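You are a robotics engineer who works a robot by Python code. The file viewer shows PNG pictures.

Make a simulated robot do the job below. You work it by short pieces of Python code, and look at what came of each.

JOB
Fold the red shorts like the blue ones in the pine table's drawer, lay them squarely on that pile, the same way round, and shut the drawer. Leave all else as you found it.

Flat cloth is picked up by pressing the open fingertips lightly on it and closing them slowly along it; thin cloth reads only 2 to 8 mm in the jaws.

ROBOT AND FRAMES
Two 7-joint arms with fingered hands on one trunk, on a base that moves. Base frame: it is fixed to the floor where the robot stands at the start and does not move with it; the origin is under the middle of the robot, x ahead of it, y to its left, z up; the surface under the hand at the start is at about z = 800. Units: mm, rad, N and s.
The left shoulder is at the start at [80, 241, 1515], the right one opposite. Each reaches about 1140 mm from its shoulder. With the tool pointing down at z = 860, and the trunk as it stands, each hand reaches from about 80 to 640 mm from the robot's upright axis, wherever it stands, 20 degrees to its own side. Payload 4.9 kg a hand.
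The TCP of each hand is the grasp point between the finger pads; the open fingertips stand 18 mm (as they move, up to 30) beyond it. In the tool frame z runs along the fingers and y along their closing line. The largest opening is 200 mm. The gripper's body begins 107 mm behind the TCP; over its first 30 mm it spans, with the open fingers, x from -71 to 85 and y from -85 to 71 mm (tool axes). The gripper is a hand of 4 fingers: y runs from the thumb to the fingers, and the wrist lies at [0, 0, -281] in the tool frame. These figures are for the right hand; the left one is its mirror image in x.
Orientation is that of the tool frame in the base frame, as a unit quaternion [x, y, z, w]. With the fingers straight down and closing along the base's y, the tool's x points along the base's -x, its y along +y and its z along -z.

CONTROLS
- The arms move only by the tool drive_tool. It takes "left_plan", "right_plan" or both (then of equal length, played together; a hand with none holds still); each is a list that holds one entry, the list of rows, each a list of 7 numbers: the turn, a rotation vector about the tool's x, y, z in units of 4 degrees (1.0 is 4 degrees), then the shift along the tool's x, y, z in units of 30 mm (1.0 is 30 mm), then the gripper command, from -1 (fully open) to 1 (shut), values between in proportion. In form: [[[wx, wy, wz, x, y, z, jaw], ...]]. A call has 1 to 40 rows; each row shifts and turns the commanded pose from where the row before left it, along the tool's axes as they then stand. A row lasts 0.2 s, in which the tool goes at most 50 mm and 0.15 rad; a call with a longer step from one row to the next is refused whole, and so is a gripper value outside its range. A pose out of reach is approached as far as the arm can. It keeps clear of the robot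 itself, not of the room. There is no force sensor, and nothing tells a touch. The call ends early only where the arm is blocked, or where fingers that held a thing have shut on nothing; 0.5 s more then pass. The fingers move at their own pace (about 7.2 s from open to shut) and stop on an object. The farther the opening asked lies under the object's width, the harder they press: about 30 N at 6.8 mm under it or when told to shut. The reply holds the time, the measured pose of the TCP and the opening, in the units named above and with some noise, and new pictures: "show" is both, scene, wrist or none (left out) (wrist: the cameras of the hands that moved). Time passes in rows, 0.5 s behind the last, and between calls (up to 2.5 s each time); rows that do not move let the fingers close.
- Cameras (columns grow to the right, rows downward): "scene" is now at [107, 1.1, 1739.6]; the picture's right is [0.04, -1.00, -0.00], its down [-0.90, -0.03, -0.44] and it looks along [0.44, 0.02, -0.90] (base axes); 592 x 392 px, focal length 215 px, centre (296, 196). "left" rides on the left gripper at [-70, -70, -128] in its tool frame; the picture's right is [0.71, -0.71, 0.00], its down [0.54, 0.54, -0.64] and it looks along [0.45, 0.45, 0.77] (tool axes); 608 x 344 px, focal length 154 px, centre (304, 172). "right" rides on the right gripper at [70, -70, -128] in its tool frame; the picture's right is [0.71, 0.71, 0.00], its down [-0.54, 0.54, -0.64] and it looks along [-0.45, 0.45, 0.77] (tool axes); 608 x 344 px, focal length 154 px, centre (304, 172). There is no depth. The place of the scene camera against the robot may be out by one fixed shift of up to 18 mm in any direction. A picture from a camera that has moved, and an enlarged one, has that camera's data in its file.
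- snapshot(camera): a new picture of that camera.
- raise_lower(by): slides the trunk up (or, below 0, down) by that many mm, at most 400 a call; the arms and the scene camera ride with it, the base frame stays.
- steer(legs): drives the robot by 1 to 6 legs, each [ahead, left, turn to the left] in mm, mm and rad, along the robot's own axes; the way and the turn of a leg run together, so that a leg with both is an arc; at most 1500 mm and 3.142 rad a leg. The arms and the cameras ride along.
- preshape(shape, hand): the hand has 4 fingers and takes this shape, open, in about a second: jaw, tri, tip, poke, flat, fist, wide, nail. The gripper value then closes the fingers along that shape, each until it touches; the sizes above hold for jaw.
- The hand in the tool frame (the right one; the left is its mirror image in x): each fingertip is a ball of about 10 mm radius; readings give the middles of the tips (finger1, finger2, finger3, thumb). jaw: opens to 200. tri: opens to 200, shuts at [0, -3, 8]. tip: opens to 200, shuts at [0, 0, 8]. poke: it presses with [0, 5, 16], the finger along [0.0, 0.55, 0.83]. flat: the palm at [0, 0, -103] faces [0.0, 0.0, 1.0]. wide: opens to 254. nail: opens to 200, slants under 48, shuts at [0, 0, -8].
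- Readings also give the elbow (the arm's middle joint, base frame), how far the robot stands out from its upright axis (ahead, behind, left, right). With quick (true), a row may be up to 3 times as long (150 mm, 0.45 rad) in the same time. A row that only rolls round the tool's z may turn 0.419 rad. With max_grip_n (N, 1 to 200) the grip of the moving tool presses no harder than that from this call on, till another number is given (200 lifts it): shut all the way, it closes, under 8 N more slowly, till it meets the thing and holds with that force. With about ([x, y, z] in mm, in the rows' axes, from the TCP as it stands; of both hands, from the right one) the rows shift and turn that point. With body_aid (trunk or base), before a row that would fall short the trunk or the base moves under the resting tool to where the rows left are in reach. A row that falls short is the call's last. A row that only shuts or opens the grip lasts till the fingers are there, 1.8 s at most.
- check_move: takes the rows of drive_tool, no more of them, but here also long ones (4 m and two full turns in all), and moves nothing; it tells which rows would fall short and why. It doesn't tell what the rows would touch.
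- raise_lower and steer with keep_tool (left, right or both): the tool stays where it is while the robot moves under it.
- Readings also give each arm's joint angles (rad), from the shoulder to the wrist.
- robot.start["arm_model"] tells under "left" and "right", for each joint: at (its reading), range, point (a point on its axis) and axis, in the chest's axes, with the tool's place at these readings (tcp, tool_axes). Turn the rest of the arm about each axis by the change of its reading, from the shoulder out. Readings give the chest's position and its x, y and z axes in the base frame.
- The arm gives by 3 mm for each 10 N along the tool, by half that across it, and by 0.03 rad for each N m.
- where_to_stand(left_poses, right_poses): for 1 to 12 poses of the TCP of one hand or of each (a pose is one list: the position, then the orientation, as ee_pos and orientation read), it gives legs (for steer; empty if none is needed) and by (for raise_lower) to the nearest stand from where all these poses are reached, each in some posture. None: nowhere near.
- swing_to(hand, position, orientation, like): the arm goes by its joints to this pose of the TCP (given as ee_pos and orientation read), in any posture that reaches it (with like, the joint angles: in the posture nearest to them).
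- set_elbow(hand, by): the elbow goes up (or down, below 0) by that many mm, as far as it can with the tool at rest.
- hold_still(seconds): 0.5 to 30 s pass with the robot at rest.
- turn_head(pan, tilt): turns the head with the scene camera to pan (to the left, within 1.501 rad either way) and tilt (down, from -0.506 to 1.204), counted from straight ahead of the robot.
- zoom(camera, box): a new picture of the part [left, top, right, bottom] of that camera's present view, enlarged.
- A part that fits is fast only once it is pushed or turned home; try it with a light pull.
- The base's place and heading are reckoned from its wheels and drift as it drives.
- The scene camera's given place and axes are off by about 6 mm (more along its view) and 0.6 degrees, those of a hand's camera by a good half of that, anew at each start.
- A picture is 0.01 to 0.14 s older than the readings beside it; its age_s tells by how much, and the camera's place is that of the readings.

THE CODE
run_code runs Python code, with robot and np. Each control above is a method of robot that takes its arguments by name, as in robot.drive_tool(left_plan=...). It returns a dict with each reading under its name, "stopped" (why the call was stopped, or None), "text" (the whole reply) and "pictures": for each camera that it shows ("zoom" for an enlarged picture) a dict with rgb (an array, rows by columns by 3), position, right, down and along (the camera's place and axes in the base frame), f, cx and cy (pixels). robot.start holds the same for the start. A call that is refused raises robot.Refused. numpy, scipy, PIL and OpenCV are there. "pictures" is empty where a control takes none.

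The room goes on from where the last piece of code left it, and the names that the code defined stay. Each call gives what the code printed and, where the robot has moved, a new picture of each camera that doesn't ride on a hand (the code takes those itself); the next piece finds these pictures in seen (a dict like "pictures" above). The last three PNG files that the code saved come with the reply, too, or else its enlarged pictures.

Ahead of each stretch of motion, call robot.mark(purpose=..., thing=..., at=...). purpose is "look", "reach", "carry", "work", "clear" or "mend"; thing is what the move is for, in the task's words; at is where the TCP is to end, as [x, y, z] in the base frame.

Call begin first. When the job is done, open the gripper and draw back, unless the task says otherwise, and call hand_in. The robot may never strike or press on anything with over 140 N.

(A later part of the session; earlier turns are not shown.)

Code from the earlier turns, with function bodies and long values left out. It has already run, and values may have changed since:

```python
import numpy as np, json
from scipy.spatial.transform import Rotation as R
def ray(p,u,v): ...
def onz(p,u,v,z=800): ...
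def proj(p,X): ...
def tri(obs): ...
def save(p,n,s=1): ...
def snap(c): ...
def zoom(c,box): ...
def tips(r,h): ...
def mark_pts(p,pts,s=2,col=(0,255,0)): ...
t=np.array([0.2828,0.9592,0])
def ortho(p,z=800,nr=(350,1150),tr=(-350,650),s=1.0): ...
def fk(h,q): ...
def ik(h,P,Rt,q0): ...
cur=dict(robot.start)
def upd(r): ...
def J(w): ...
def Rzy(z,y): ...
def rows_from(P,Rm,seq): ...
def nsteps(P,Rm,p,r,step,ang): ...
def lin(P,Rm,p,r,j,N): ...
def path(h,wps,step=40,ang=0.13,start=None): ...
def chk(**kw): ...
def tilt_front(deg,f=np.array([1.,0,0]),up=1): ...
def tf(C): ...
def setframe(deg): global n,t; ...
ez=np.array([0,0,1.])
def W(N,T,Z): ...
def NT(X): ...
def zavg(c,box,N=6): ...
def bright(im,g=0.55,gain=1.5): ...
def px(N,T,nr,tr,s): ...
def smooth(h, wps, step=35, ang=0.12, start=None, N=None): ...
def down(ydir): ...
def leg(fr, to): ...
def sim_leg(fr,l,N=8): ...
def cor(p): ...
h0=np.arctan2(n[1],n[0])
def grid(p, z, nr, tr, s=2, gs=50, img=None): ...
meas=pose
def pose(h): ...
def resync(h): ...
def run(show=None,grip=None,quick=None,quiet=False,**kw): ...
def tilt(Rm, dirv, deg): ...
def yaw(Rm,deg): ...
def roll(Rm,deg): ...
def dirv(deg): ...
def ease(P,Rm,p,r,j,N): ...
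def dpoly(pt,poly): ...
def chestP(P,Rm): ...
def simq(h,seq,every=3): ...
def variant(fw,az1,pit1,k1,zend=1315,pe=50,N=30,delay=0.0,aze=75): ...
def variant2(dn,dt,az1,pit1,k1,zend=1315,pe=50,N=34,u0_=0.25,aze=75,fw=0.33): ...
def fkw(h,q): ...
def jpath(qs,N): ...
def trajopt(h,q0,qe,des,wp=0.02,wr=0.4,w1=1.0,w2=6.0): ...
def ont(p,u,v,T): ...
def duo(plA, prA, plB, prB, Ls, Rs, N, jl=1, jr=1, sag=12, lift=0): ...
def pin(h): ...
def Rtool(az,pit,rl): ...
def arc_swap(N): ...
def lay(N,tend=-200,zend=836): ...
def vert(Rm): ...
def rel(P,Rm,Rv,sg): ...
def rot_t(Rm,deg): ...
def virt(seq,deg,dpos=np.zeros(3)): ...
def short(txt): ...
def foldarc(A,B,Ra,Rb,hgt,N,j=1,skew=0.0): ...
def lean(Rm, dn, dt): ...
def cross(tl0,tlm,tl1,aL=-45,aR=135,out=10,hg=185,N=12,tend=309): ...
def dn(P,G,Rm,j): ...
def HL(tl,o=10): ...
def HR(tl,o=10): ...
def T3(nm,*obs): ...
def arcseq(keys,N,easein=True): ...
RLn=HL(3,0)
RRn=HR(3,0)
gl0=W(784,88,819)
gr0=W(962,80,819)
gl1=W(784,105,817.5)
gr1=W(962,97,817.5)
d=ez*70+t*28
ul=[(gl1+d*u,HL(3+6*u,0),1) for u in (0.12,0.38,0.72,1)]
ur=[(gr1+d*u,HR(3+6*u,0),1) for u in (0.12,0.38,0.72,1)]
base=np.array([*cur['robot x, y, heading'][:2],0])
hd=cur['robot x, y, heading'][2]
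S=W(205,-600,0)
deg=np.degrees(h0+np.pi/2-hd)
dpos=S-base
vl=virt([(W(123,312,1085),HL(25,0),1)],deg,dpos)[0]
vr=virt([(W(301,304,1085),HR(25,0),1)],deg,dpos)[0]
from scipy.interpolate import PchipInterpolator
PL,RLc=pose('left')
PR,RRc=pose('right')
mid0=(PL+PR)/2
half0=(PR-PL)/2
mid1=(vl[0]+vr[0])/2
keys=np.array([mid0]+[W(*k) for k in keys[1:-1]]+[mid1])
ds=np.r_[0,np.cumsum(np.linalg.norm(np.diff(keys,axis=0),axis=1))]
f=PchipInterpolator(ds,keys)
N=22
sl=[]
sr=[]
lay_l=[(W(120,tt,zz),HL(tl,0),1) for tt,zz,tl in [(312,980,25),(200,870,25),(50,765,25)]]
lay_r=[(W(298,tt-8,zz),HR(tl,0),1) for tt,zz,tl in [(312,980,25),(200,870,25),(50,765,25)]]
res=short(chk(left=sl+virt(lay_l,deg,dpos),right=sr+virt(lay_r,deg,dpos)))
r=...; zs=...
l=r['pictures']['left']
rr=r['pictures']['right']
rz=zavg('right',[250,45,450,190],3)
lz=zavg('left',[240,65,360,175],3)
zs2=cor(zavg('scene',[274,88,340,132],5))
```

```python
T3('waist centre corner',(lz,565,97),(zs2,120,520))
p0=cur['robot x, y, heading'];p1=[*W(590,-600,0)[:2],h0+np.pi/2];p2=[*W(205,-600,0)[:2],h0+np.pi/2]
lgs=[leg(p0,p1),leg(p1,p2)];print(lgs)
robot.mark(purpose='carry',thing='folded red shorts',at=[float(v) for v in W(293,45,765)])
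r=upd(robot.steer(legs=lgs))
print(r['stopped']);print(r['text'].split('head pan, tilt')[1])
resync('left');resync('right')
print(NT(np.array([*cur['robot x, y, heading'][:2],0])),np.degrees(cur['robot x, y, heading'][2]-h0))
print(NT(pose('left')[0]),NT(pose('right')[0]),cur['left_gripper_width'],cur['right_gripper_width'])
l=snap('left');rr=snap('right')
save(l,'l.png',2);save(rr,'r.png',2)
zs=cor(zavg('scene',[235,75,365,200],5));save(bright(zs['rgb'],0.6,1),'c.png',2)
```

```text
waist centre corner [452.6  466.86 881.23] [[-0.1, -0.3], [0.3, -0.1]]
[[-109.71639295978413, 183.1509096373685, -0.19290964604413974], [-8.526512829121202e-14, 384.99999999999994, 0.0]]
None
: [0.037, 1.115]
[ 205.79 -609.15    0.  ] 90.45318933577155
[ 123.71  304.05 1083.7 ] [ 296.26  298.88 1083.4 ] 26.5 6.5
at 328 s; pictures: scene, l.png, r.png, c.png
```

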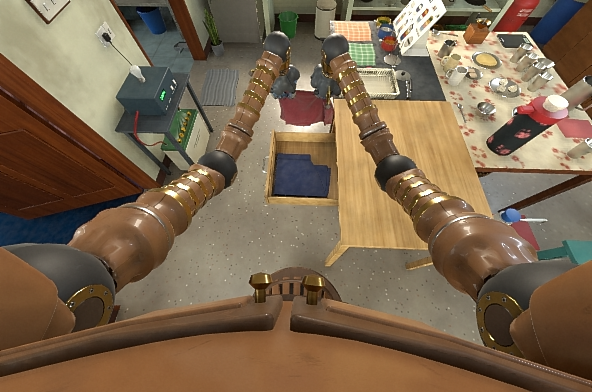

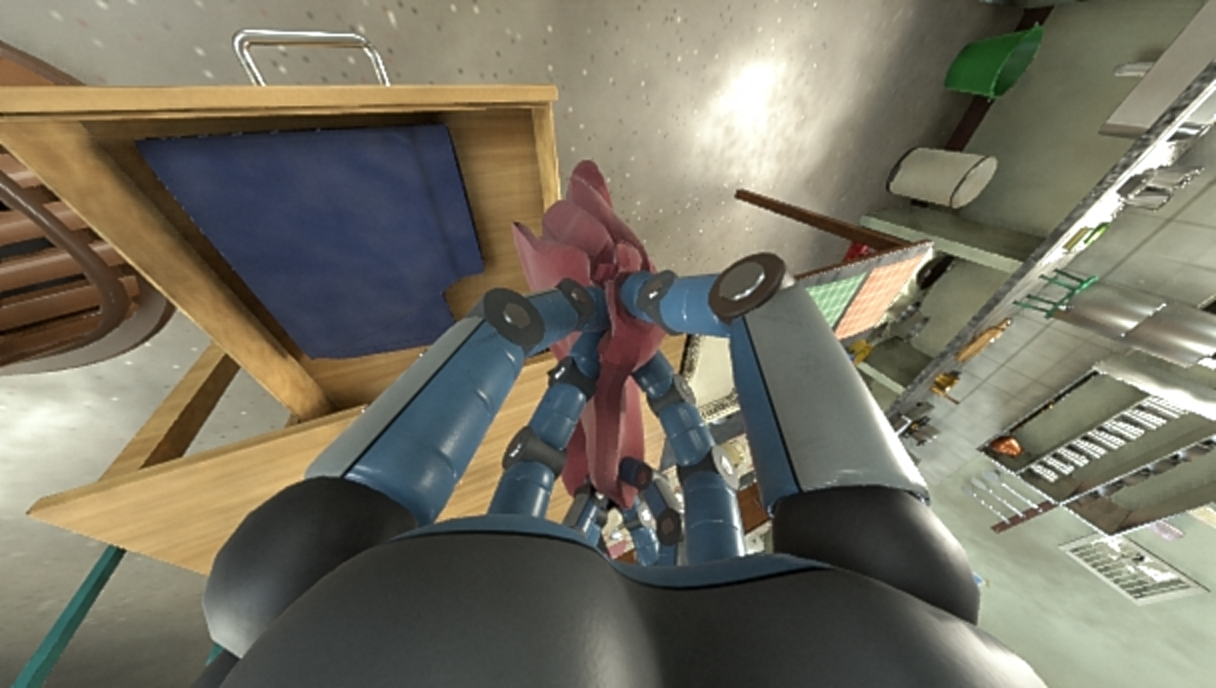

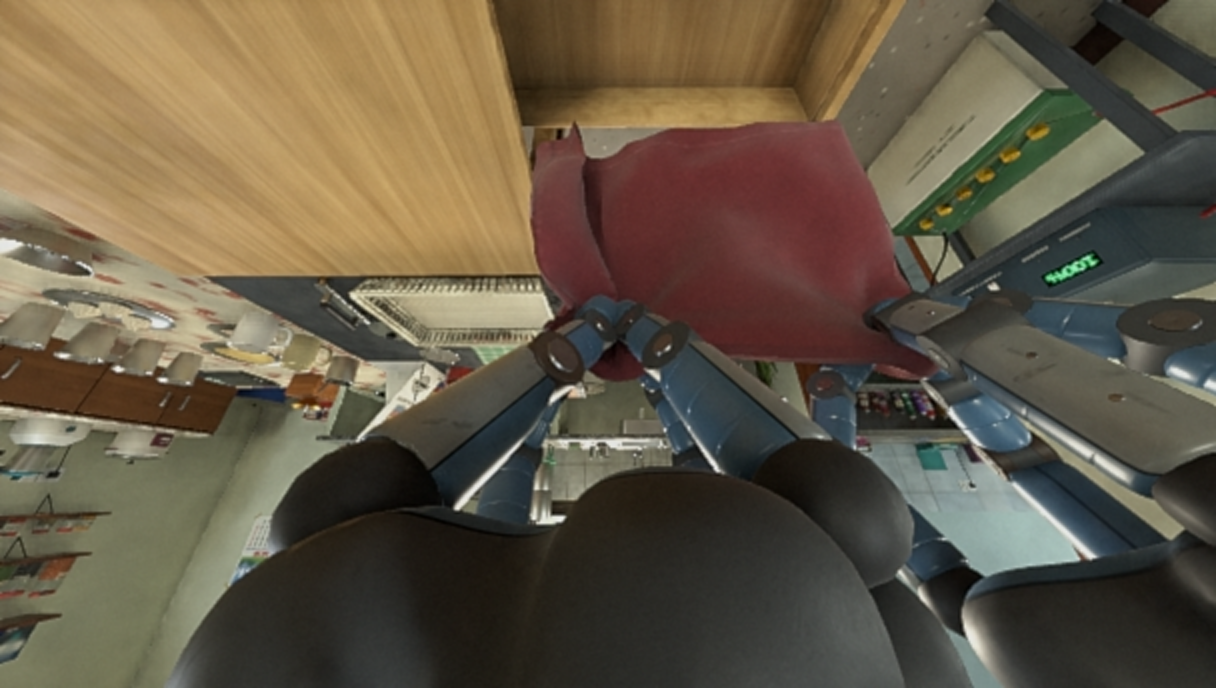

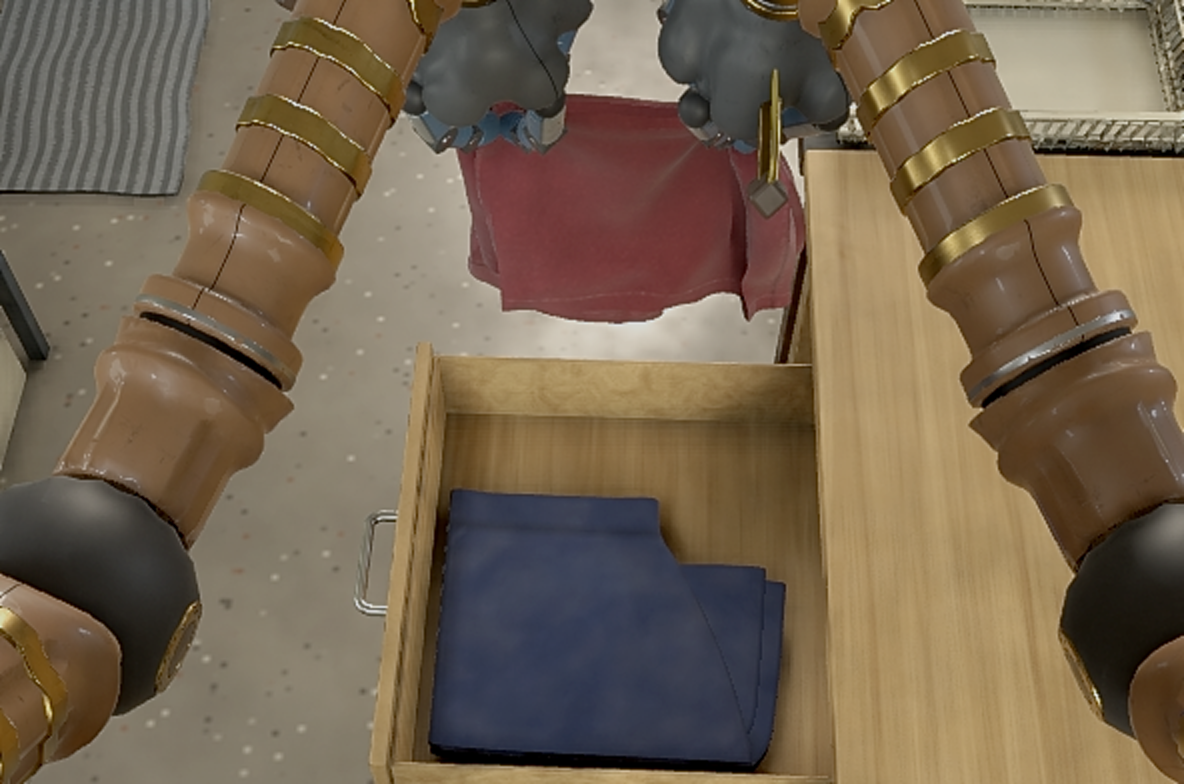

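```python
zd=cor(zavg('scene',[255,120,350,212],8))
save(grid(zd,717,(-30,450),(-120,450),s=1.5,img=bright(zd['rgb'],0.55,1)),'g.png')
T3('blue waist-centre corner',(l,445,125),(zs,452,490))
T3('blue waist-outer corner',(l,484,270),(zs,658,499))
T3('blue fold-centre corner',(l,137,141),(zs,430,742))
T3('blue fold-outer corner',(l,313,358),(zs,750,763))
T3('front panel far top outer',(l,556,87),(zs,418,342))
T3('far wall/front inner top',(l,537,112),(zs,441,358),(rr,812,120))
T3('far floor corner',(rr,795,88),(zs,446,413))
T3('bar near',(l,237,42),(zs,358,600));T3('bar far',(l,366,40),(zs,372,521))
T3('inner hem corner',(rr,839,121),(zs,503,309),(l,514,222))
T3('waist centre corner',(l,588,160),(zs,470,270))
T3('ridge',(rr,575,121),(zs,748,320));T3('outer hem',(rr,539,143),(zs,790,305))
print('table edge',NT(onz(zs,806/2,152/2,800)),NT(onz(zs,834/2,780/2,800)),NT(onz(rr,490/2,0,800)),NT(onz(rr,538/2,272/2,800)))
zs2=cor(zavg('scene',[274,88,340,132],8));save(bright(zs2['rgb'],0.5,1),'c.png',2)
lz=zavg('left',[240,65,360,175],4);save(bright(lz['rgb'],0.5,1),'b.png',2)
```

```text
blue waist-centre corner [ 60.84 261.11 716.28] [[0.3, 0.5], [-0.5, 0.1]]
blue waist-outer corner [250.41 260.3  712.41] [[0.8, 0.9], [-1.5, 1.0]]
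blue fold-centre corner [ 63.85  -0.28 716.35] [[0.7, 0.6], [-0.6, 0.1]]
blue fold-outer corner [333.9   -6.45 712.9 ] [[0.4, 0.3], [-0.6, 0.3]]
front panel far top outer [ 25.3  380.9  779.05] [[-0.0, -0.1], [0.1, -0.1]]
far wall/front inner top [ 49.54 364.27 770.57] [[2.5, 1.2], [1.3, 2.5], [2.7, -0.4]]
far floor corner [ 45.25 376.19 683.67] [[0.4, 0.9], [0.8, 1.0]]
bar near [ -4.5  119.14 746.1 ] [[-0.6, -0.9], [0.6, -0.1]]
bar far [ -7.22 212.61 731.01] [[0.6, 1.2], [-0.9, 0.0]]
inner hem corner [117.34 291.73 911.24] [[1.5, 1.7], [1.1, 2.3], [0.9, 0.3]]
waist centre corner [ 80.14 378.25 871.96] [[-0.2, -0.3], [0.3, -0.2]]
ridge [314.07 285.83 919.61] [[1.5, 0.1], [1.3, 0.0]]
outer hem [344.55 298.73 924.05] [[-0.3, 0.1], [-0.3, 0.0]]
table edge [387.56 621.91 800.  ] [387.72 -59.51 800.  ] [388.1  261.23 800.  ] [418.69 605.91 800.  ]
at 328 s; pictures: g.png, c.png, b.png
```

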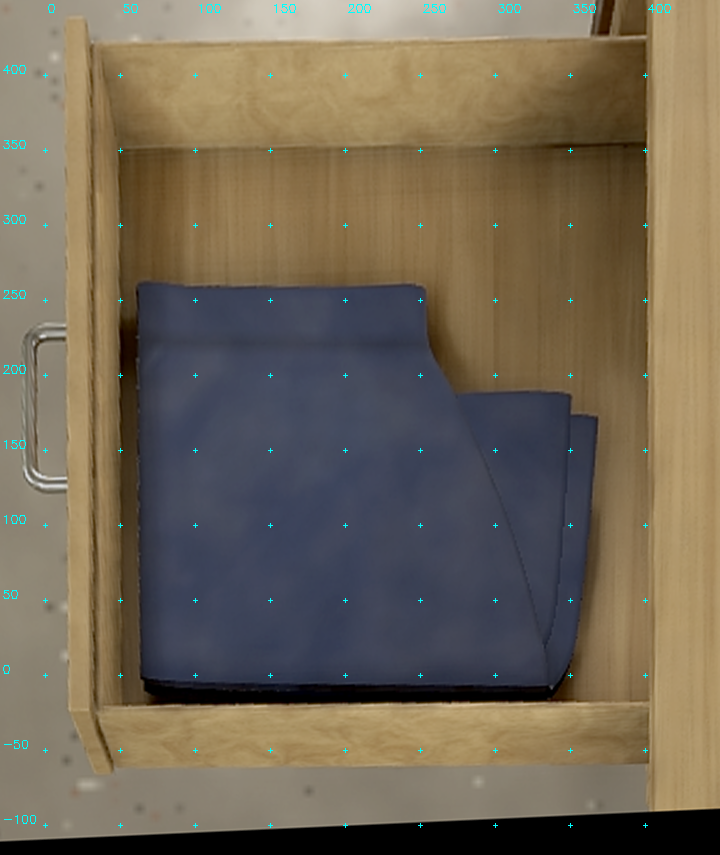

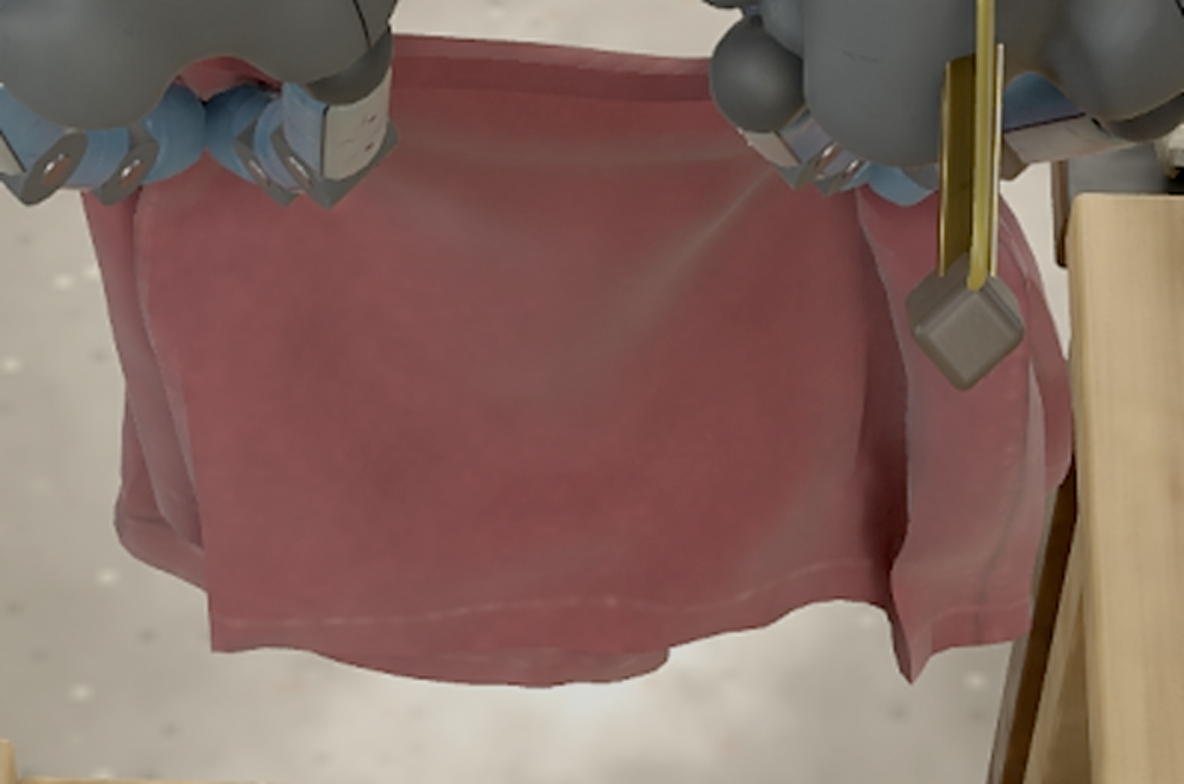

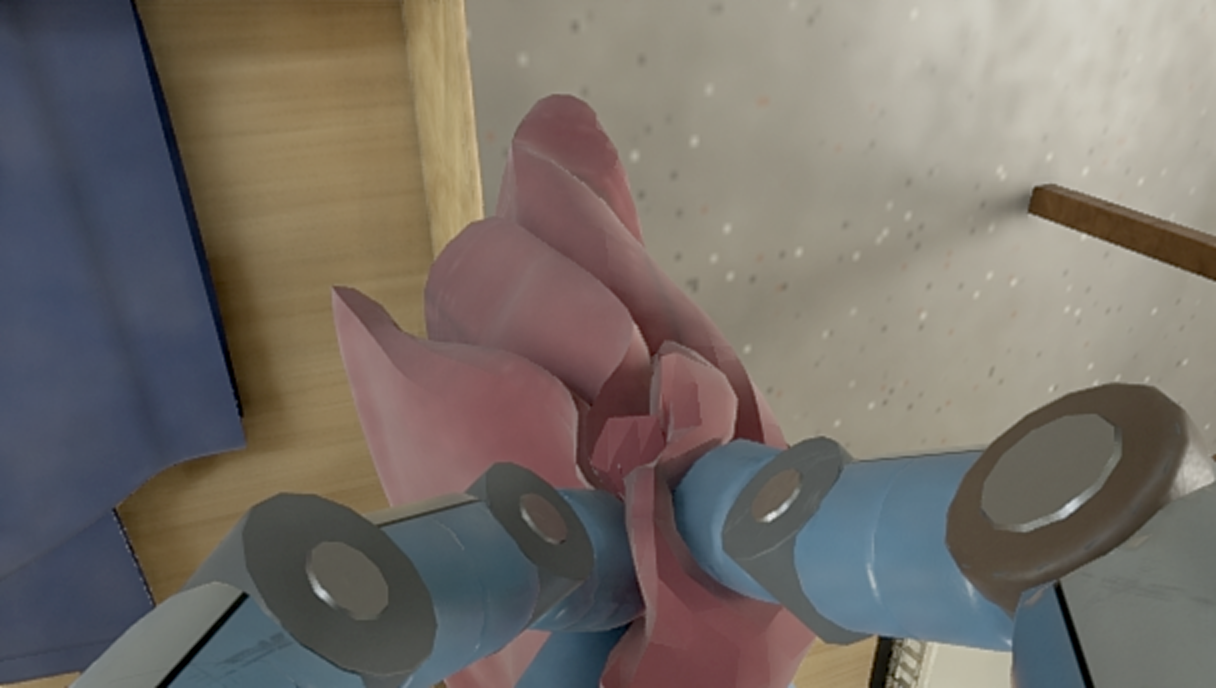

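```python
P,Rm=meas('left')
def toolpt(u,v,axis,val):
    o,d=ray(l,u/2,v/2);o=Rm.T@(o-P);d=Rm.T@d
    return (o+d*(val-o[axis])/d[axis]).round(0)
for nm,pts in {'now':[(577,297),(513,315),(654,289),(745,282)],'w70':[(499,240),(411,255),(692,258),(800,257)],'w47':[(523,259),(442,267),(672,274),(767,267)],'w2':[(567,296),(510,312),(626,310),(688,320)]}.items():
    print(nm,[(toolpt(u,v,0,-11),toolpt(u,v,1,-11)) for u,v in pts])
print(cur['left_fingertips'],cur['right_fingertips'])
```

```text
now [(array([-11.,  20.,  47.]), array([-32., -11., -13.])), (array([-11., 135., 143.]), array([-54., -11., -50.])), (array([-11., -37., -13.]), array([ 36., -11.,  77.])), (array([-11., -67., -46.]), array([1174.,  -11., 1562.]))]
w70 [(array([ -11., 1495., 2809.]), array([-69., -11., -17.])), (array([ -11., -364., -499.]), array([-84., -11., -53.])), (array([-11., -56., -12.]), array([192., -11., 374.])), (array([-11., -81., -50.]), array([-386.,  -11., -530.]))]
w47 [(array([-11., 210., 397.]), array([-59., -11., -17.])), (array([  -11.,  -745., -1018.]), array([-77., -11., -50.])), (array([-11., -46., -12.]), array([ 81., -11., 163.])), (array([-11., -74., -46.]), array([ -954.,   -11., -1323.]))]
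w2 [(array([-11.,  33.,  63.]), array([-37., -11., -18.])), (array([-11., 150., 165.]), array([-55., -11., -49.])), (array([-11., -21., -11.]), array([  1., -11.,  11.])), (array([-11., -47., -45.]), array([ 82., -11.,  82.]))]
[[-7.7, -3.0, 7.4], [6.0, 9.4, 7.6], [28.7, -0.1, 2.5], [0.3, -23.9, 6.7]] [[4.0, 10.5, 10.1], [-1.0, 33.4, 5.7], [-22.2, 1.5, 4.5], [0.8, 0.6, 8.4]]
at 328 s; pictures: none, as the robot has not moved
```

```python
PL,RLc=pose('left');PR,RRc=pose('right')
def arcseq2(keys,N):
    K=np.array(keys,float);ds=np.r_[0,np.cumsum(np.hypot(np.diff(K[:,0]),np.diff(K[:,1])))];cs=PchipInterpolator(ds,K)
    us=np.arange(1,N+1)/N;ss=0.65*us+0.35*us*us*(3-2*us)
    return cs(np.minimum(ss,1)*ds[-1])
K=arcseq2([(304,1084,25,124),(276,1005,29,117),(266,935,34,115),(248,897,35,114),(208,870,33,114),(160,833,29,114),(112,797,24,113),(72,778,20,113)],21)
sl=[(W(k[3],k[0],k[1]),HL(k[2],0),1) for k in K];sr=[(W(k[3]+174,k[0]-6,k[1]),HR(k[2],0),1) for k in K]
res=short(chk(left=sl,right=sr));print(res)
if res=='OK':
    robot.mark(purpose='carry',thing='folded red shorts',at=[float(v) for v in W(287,27,765)])
    r=run(left=sl,right=sr,grip=20,show='wrist')
    l=r['pictures']['left'];rr=r['pictures']['right']
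    save(l,'l.png',2);save(rr,'r.png',2)
    zd=cor(zavg('scene',[255,120,350,212],6));save(bright(zd['rgb'],0.55,1),'c.png',2)
```

```text
OK
left NT [111.87  71.53 778.2 ] err [-1.13 -0.47  0.2 ] rot err 0.002 w 26.3 q [0.14, 0.175, -0.522, 1.431, -0.045, -1.255, -1.965]
right NT [283.81  64.6  778.2 ] err [-3.19 -1.4   0.2 ] rot err 0.004 w 6.5 q [0.26, 0.169, -0.674, 1.452, -0.044, -1.262, -0.346]
t 332.2 rows 21
at 333 s; pictures: scene, l.png, r.png, c.png
```

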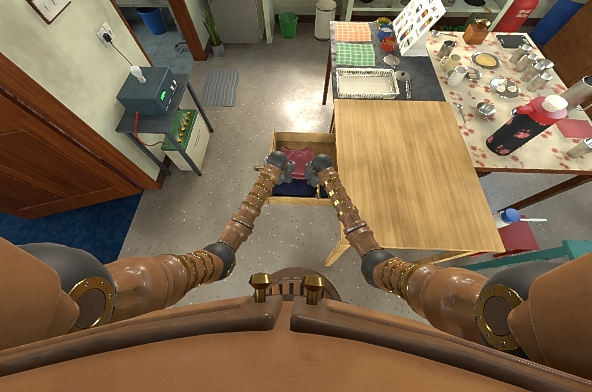

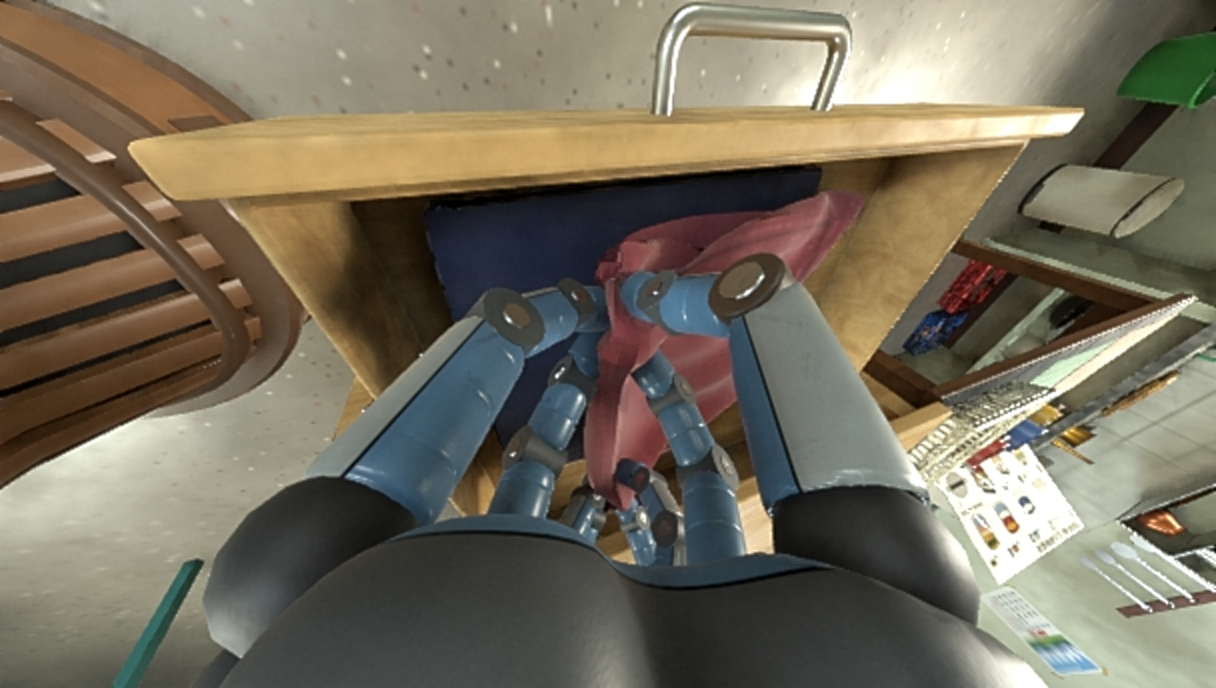

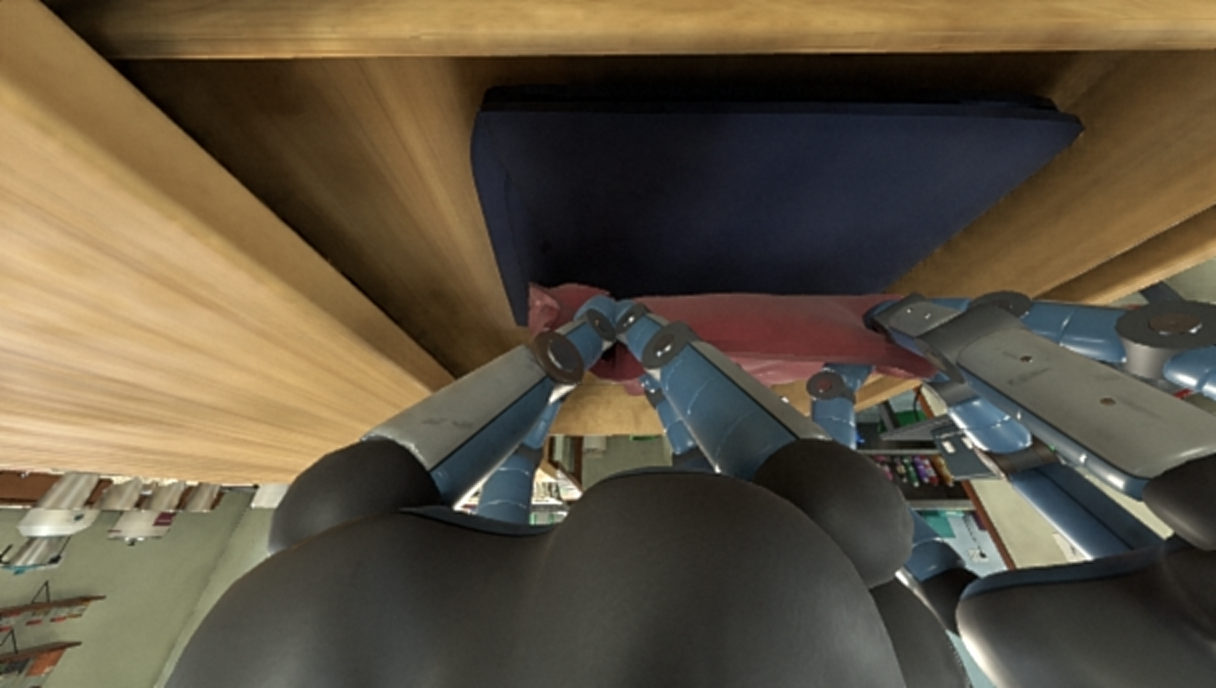

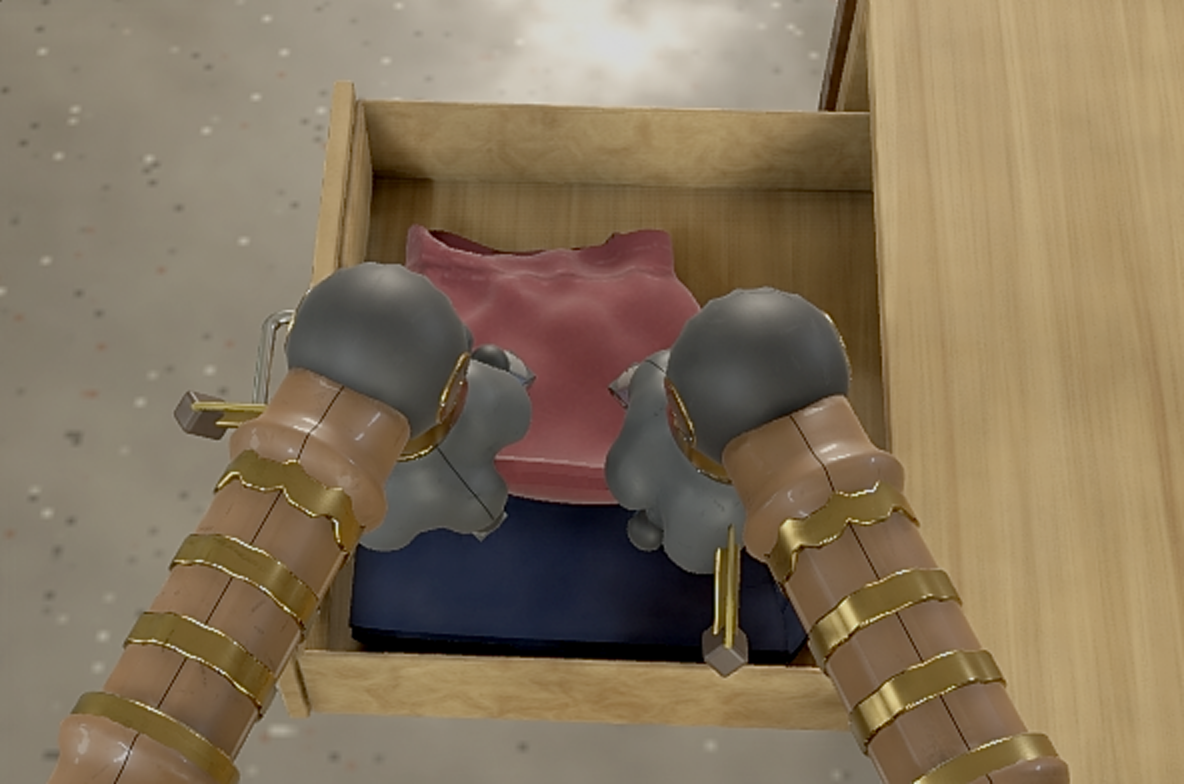

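```python
T3('red waist-centre corner',(l,862,197),(zd,414,226))
print('blue waist corner by left cam',NT(onz(l,819/2,168/2,716)),'blue fold corner',NT(onz(l,426/2,218/2,716)))
for zz in (715,725,740): print(zz,'red waist outer',NT(onz(zd,668/2,231/2,zz)),'mid',NT(onz(zd,545/2,250/2,zz)))
print('nose apex',[NT(onz(zd,555/2,462/2,zz)) for zz in (785,795)],'belly',[NT(onz(rr,760/2,293/2,zz)) for zz in (725,740)])
print('blue fold by right cam',NT(onz(rr,480/2,113/2,714)),NT(onz(rr,1082/2,127/2,716)),'blue hem',NT(onz(rr,517/2,326/2,700)))
print('near wall top',NT(onz(rr,600/2,25/2,772)),NT(onz(l,228/2,200/2,772)))
lz=zavg('left',[280,70,450,200],4);save(bright(lz['rgb'],0.55,1),'a.png',2)
rz=zavg('right',[240,125,330,190],4);save(bright(rz['rgb'],0.55,1),'b.png',2)
```

```text
red waist-centre corner [ 80.93 306.29 721.91] [[-0.5, 0.3], [-0.4, -0.3]]
blue waist corner by left cam [ 58.13 255.34 716.  ] blue fold corner [ 65.22  -4.72 716.  ]
715 red waist outer [257.59 314.96 715.  ] mid [172.78 294.65 715.  ]
725 red waist outer [257.06 306.93 725.  ] mid [173.08 286.81 725.  ]
740 red waist outer [256.27 294.87 740.  ] mid [173.54 275.05 740.  ]
nose apex [array([187.95,  80.47, 785.  ]), array([188.12,  74.3 , 795.  ])] belly [array([175.17,  98.6 , 725.  ]), array([186.73,  80.19, 740.  ])]
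blue fold by right cam [337.33  -7.81 714.  ] [ 76.38  -3.12 716.  ] blue hem [371.99 179.5  700.  ]
near wall top [284.43 -49.21 772.  ] [ 39.19 -43.88 772.  ]
at 333 s; pictures: a.png, b.png
```

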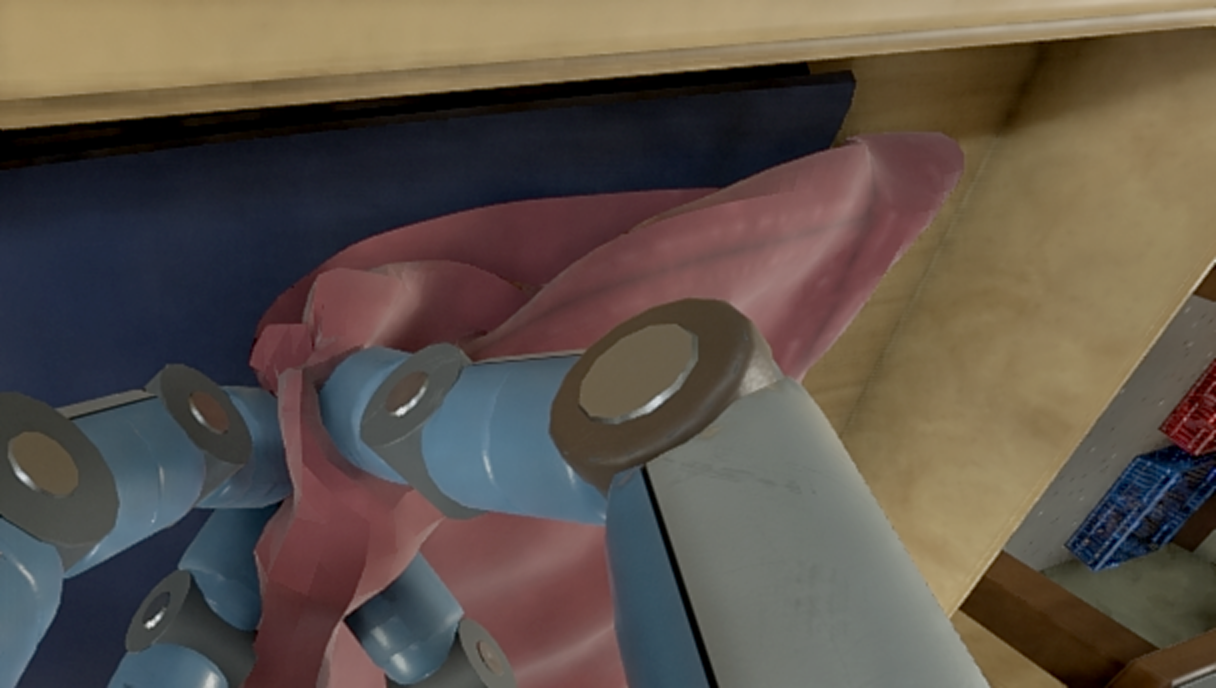

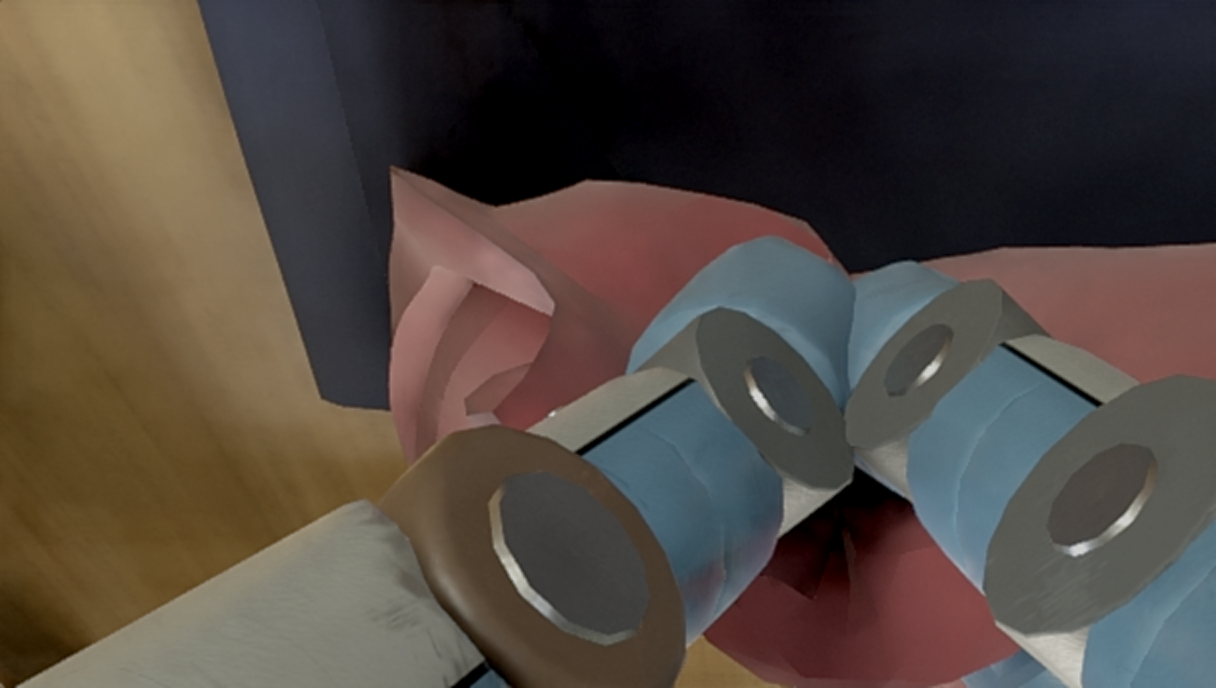

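```python
PL,RLc=pose('left');PR,RRc=pose('right')
sl=[];sr=[]
for u in (0.15,0.4,0.65,0.88,1):
    sl.append((W(113-4*u,72-44*u,778-11*u),HL(20-6*u,0),1));sr.append((W(287-2*u,66-44*u,778-11*u),HR(20-6*u,0),1))
robot.mark(purpose='carry',thing='folded red shorts',at=[float(v) for v in sr[-1][0]])
bl=[(W(111,28,767),HL(14,0),J(44))]*2;br=[(W(285,22,767),HR(14,0),J(44))]*2
for nn,tt,zz,tl in [(113,23,767,8),(115,17,768,1),(116,11,769,-6),(117,5,770,-13),(117,0,773,-18),(117,-3,786,-20),(117,-4,815,-18),(117,-4,850,-14)]:
    bl.append((W(nn,tt,zz),HL(tl,0),J(44)));br.append((W(nn+173,tt-3,zz),HR(tl,0),J(44)))
res=short(chk(left=sl+bl,right=sr+br));print(res)
if res=='OK':
    r=run(left=sl,right=sr,grip=20,show='wrist')
    l=r['pictures']['left'];rr=r['pictures']['right']
    zd=cor(zavg('scene',[255,120,350,212],4));save(bright(zd['rgb'],0.55,1),'c.png',2)
    save(l,'l.png',2);save(rr,'r.png',2)
```

```text
OK
left NT [108.51  28.16 767.1 ] err [-0.49  0.16  0.1 ] rot err 0.008 w 26.3 q [0.152, 0.129, -0.511, 1.473, -0.021, -1.347, -2.002]
right NT [281.84  21.12 766.8 ] err [-3.16 -0.88 -0.2 ] rot err 0.002 w 6.5 q [0.262, 0.133, -0.667, 1.484, -0.021, -1.36, -0.363]
t 334.6 rows 5
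at 335 s; pictures: scene, c.png, l.png, r.png
```

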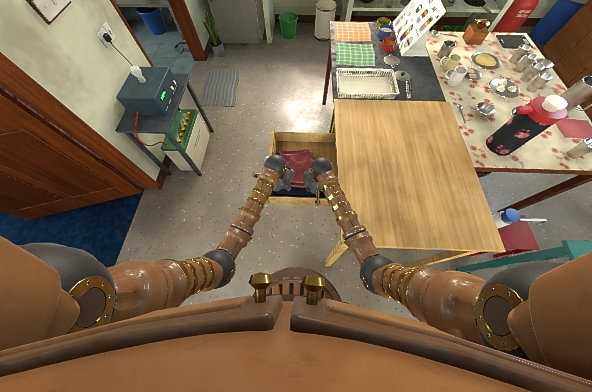

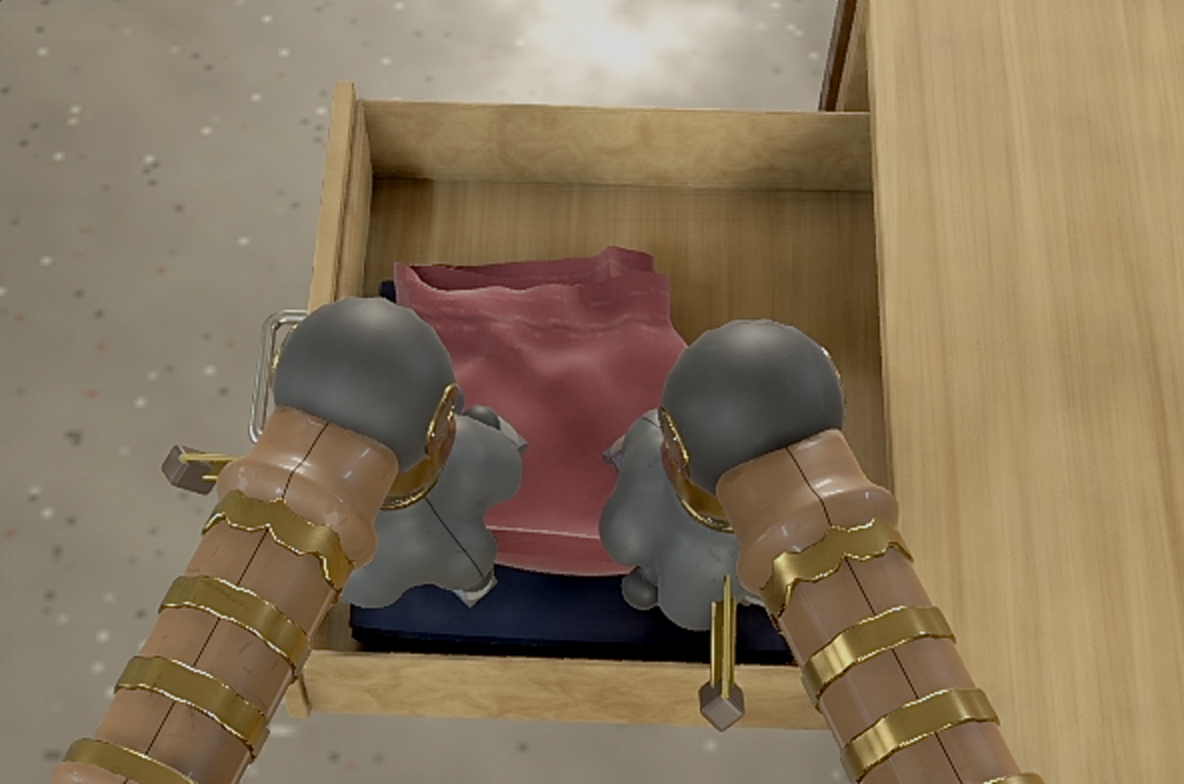

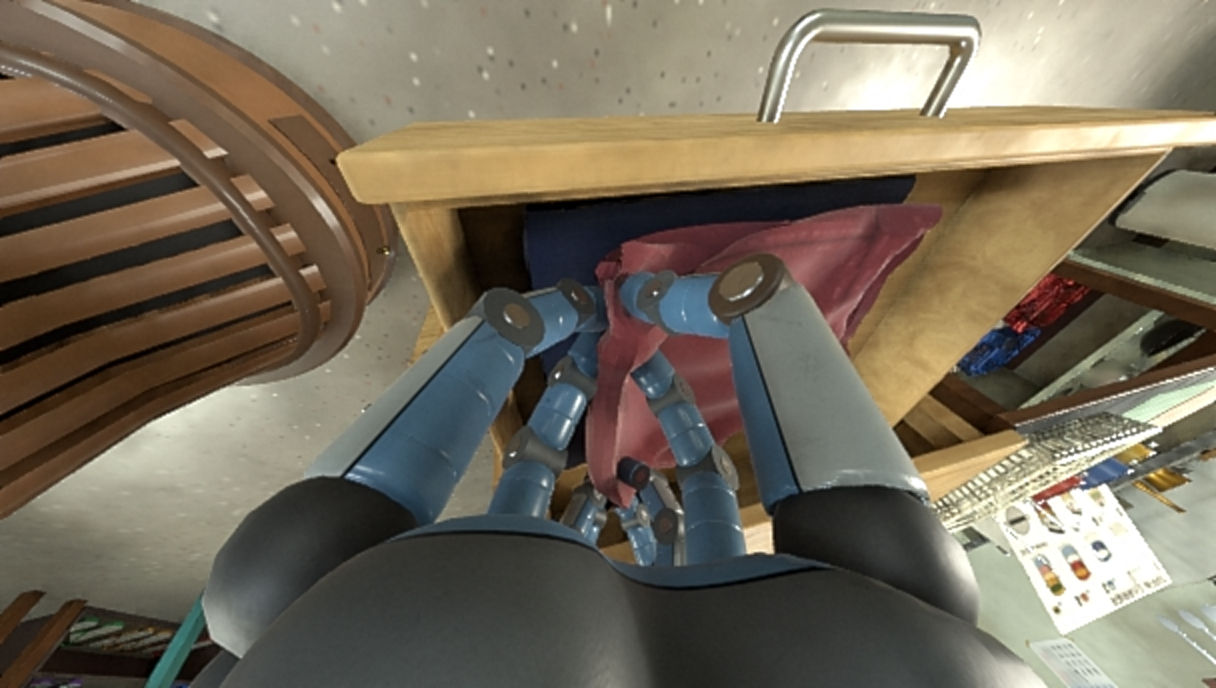

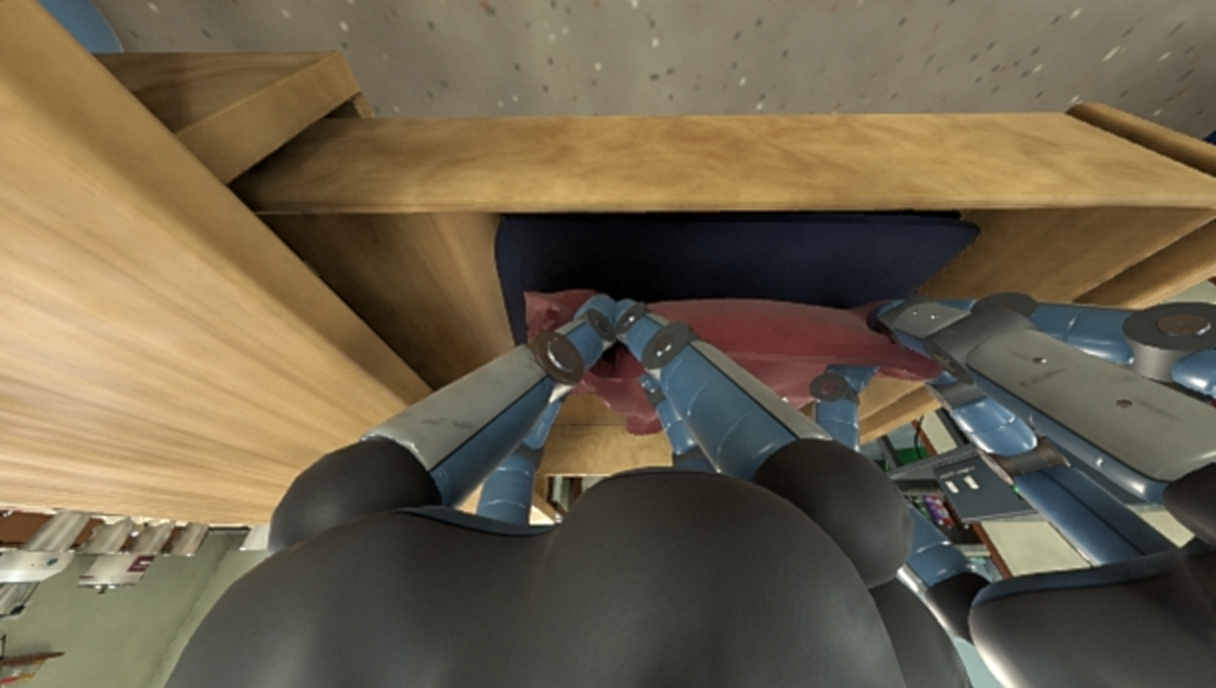

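```python
T3('red waist-centre corner',(l,940,208),(zd,398,263))
T3('blue waist-centre corner',(l,914,177),(zd,381,282))
for zz in (720,730): print(zz,'lower outer',NT(onz(zd,650/2,253/2,zz)),'upper outer',NT(onz(zd,667/2,274/2,zz)),'mid low',NT(onz(zd,520/2,261/2,zz)),'mid top',NT(onz(zd,520/2,287/2,zz+10)))
T3('outer nose corner',(rr,526,292),(zd,740,590)) 
print(NT(onz(rr,526/2,292/2,750)),NT(onz(rr,526/2,292/2,735)))
```

```text
red waist-centre corner [ 74.08 261.4  738.84] [[-1.1, 0.6], [-0.7, -0.5]]
blue waist-centre corner [ 60.86 265.59 710.71] [[-0.1, 0.1], [-0.1, -0.0]]
720 lower outer [245.22 291.42 720.  ] upper outer [257.17 274.11 720.  ] mid low [156.17 280.53 720.  ] mid top [157.71 251.09 730.  ]
730 lower outer [244.81 283.57 730.  ] upper outer [256.64 266.43 730.  ] mid low [156.63 272.78 730.  ] mid top [158.17 243.56 740.  ]
outer nose corner [310.63   2.15 764.59] [[10.2, 5.5], [7.3, 5.1]]
[324.3    9.26 750.  ] [329.89  24.02 735.  ]
at 335 s; pictures: none, as the robot has not moved
```

```python
res=short(chk(left=bl,right=br));print(res)
if res=='OK':
    robot.mark(purpose='clear',thing='folded red shorts',at=[float(v) for v in br[-1][0]])
    r=run(left=bl,right=br,grip=20,show='wrist')
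    l=r['pictures']['left'];rr=r['pictures']['right']
    zd=cor(zavg('scene',[255,120,350,212],4));save(bright(zd['rgb'],0.55,1),'c.png',2)
    save(bright(l['rgb'],0.7,1),'l.png',2);save(bright(rr['rgb'],0.7,1),'r.png',2)
```

```text
OK
left NT [116.86  -3.59 849.3 ] err [-0.14  0.41 -0.7 ] rot err 0.006 w 43.6 q [0.073, 0.389, -0.482, 1.347, 0.276, -1.918, -1.939]
right NT [288.58  -7.77 850.3 ] err [-1.42 -0.77  0.3 ] rot err 0.002 w 44.8 q [0.201, 0.396, -0.649, 1.377, 0.347, -1.911, -0.309]
t 337.8 rows 10
at 338 s; pictures: scene, c.png, l.png, r.png
```

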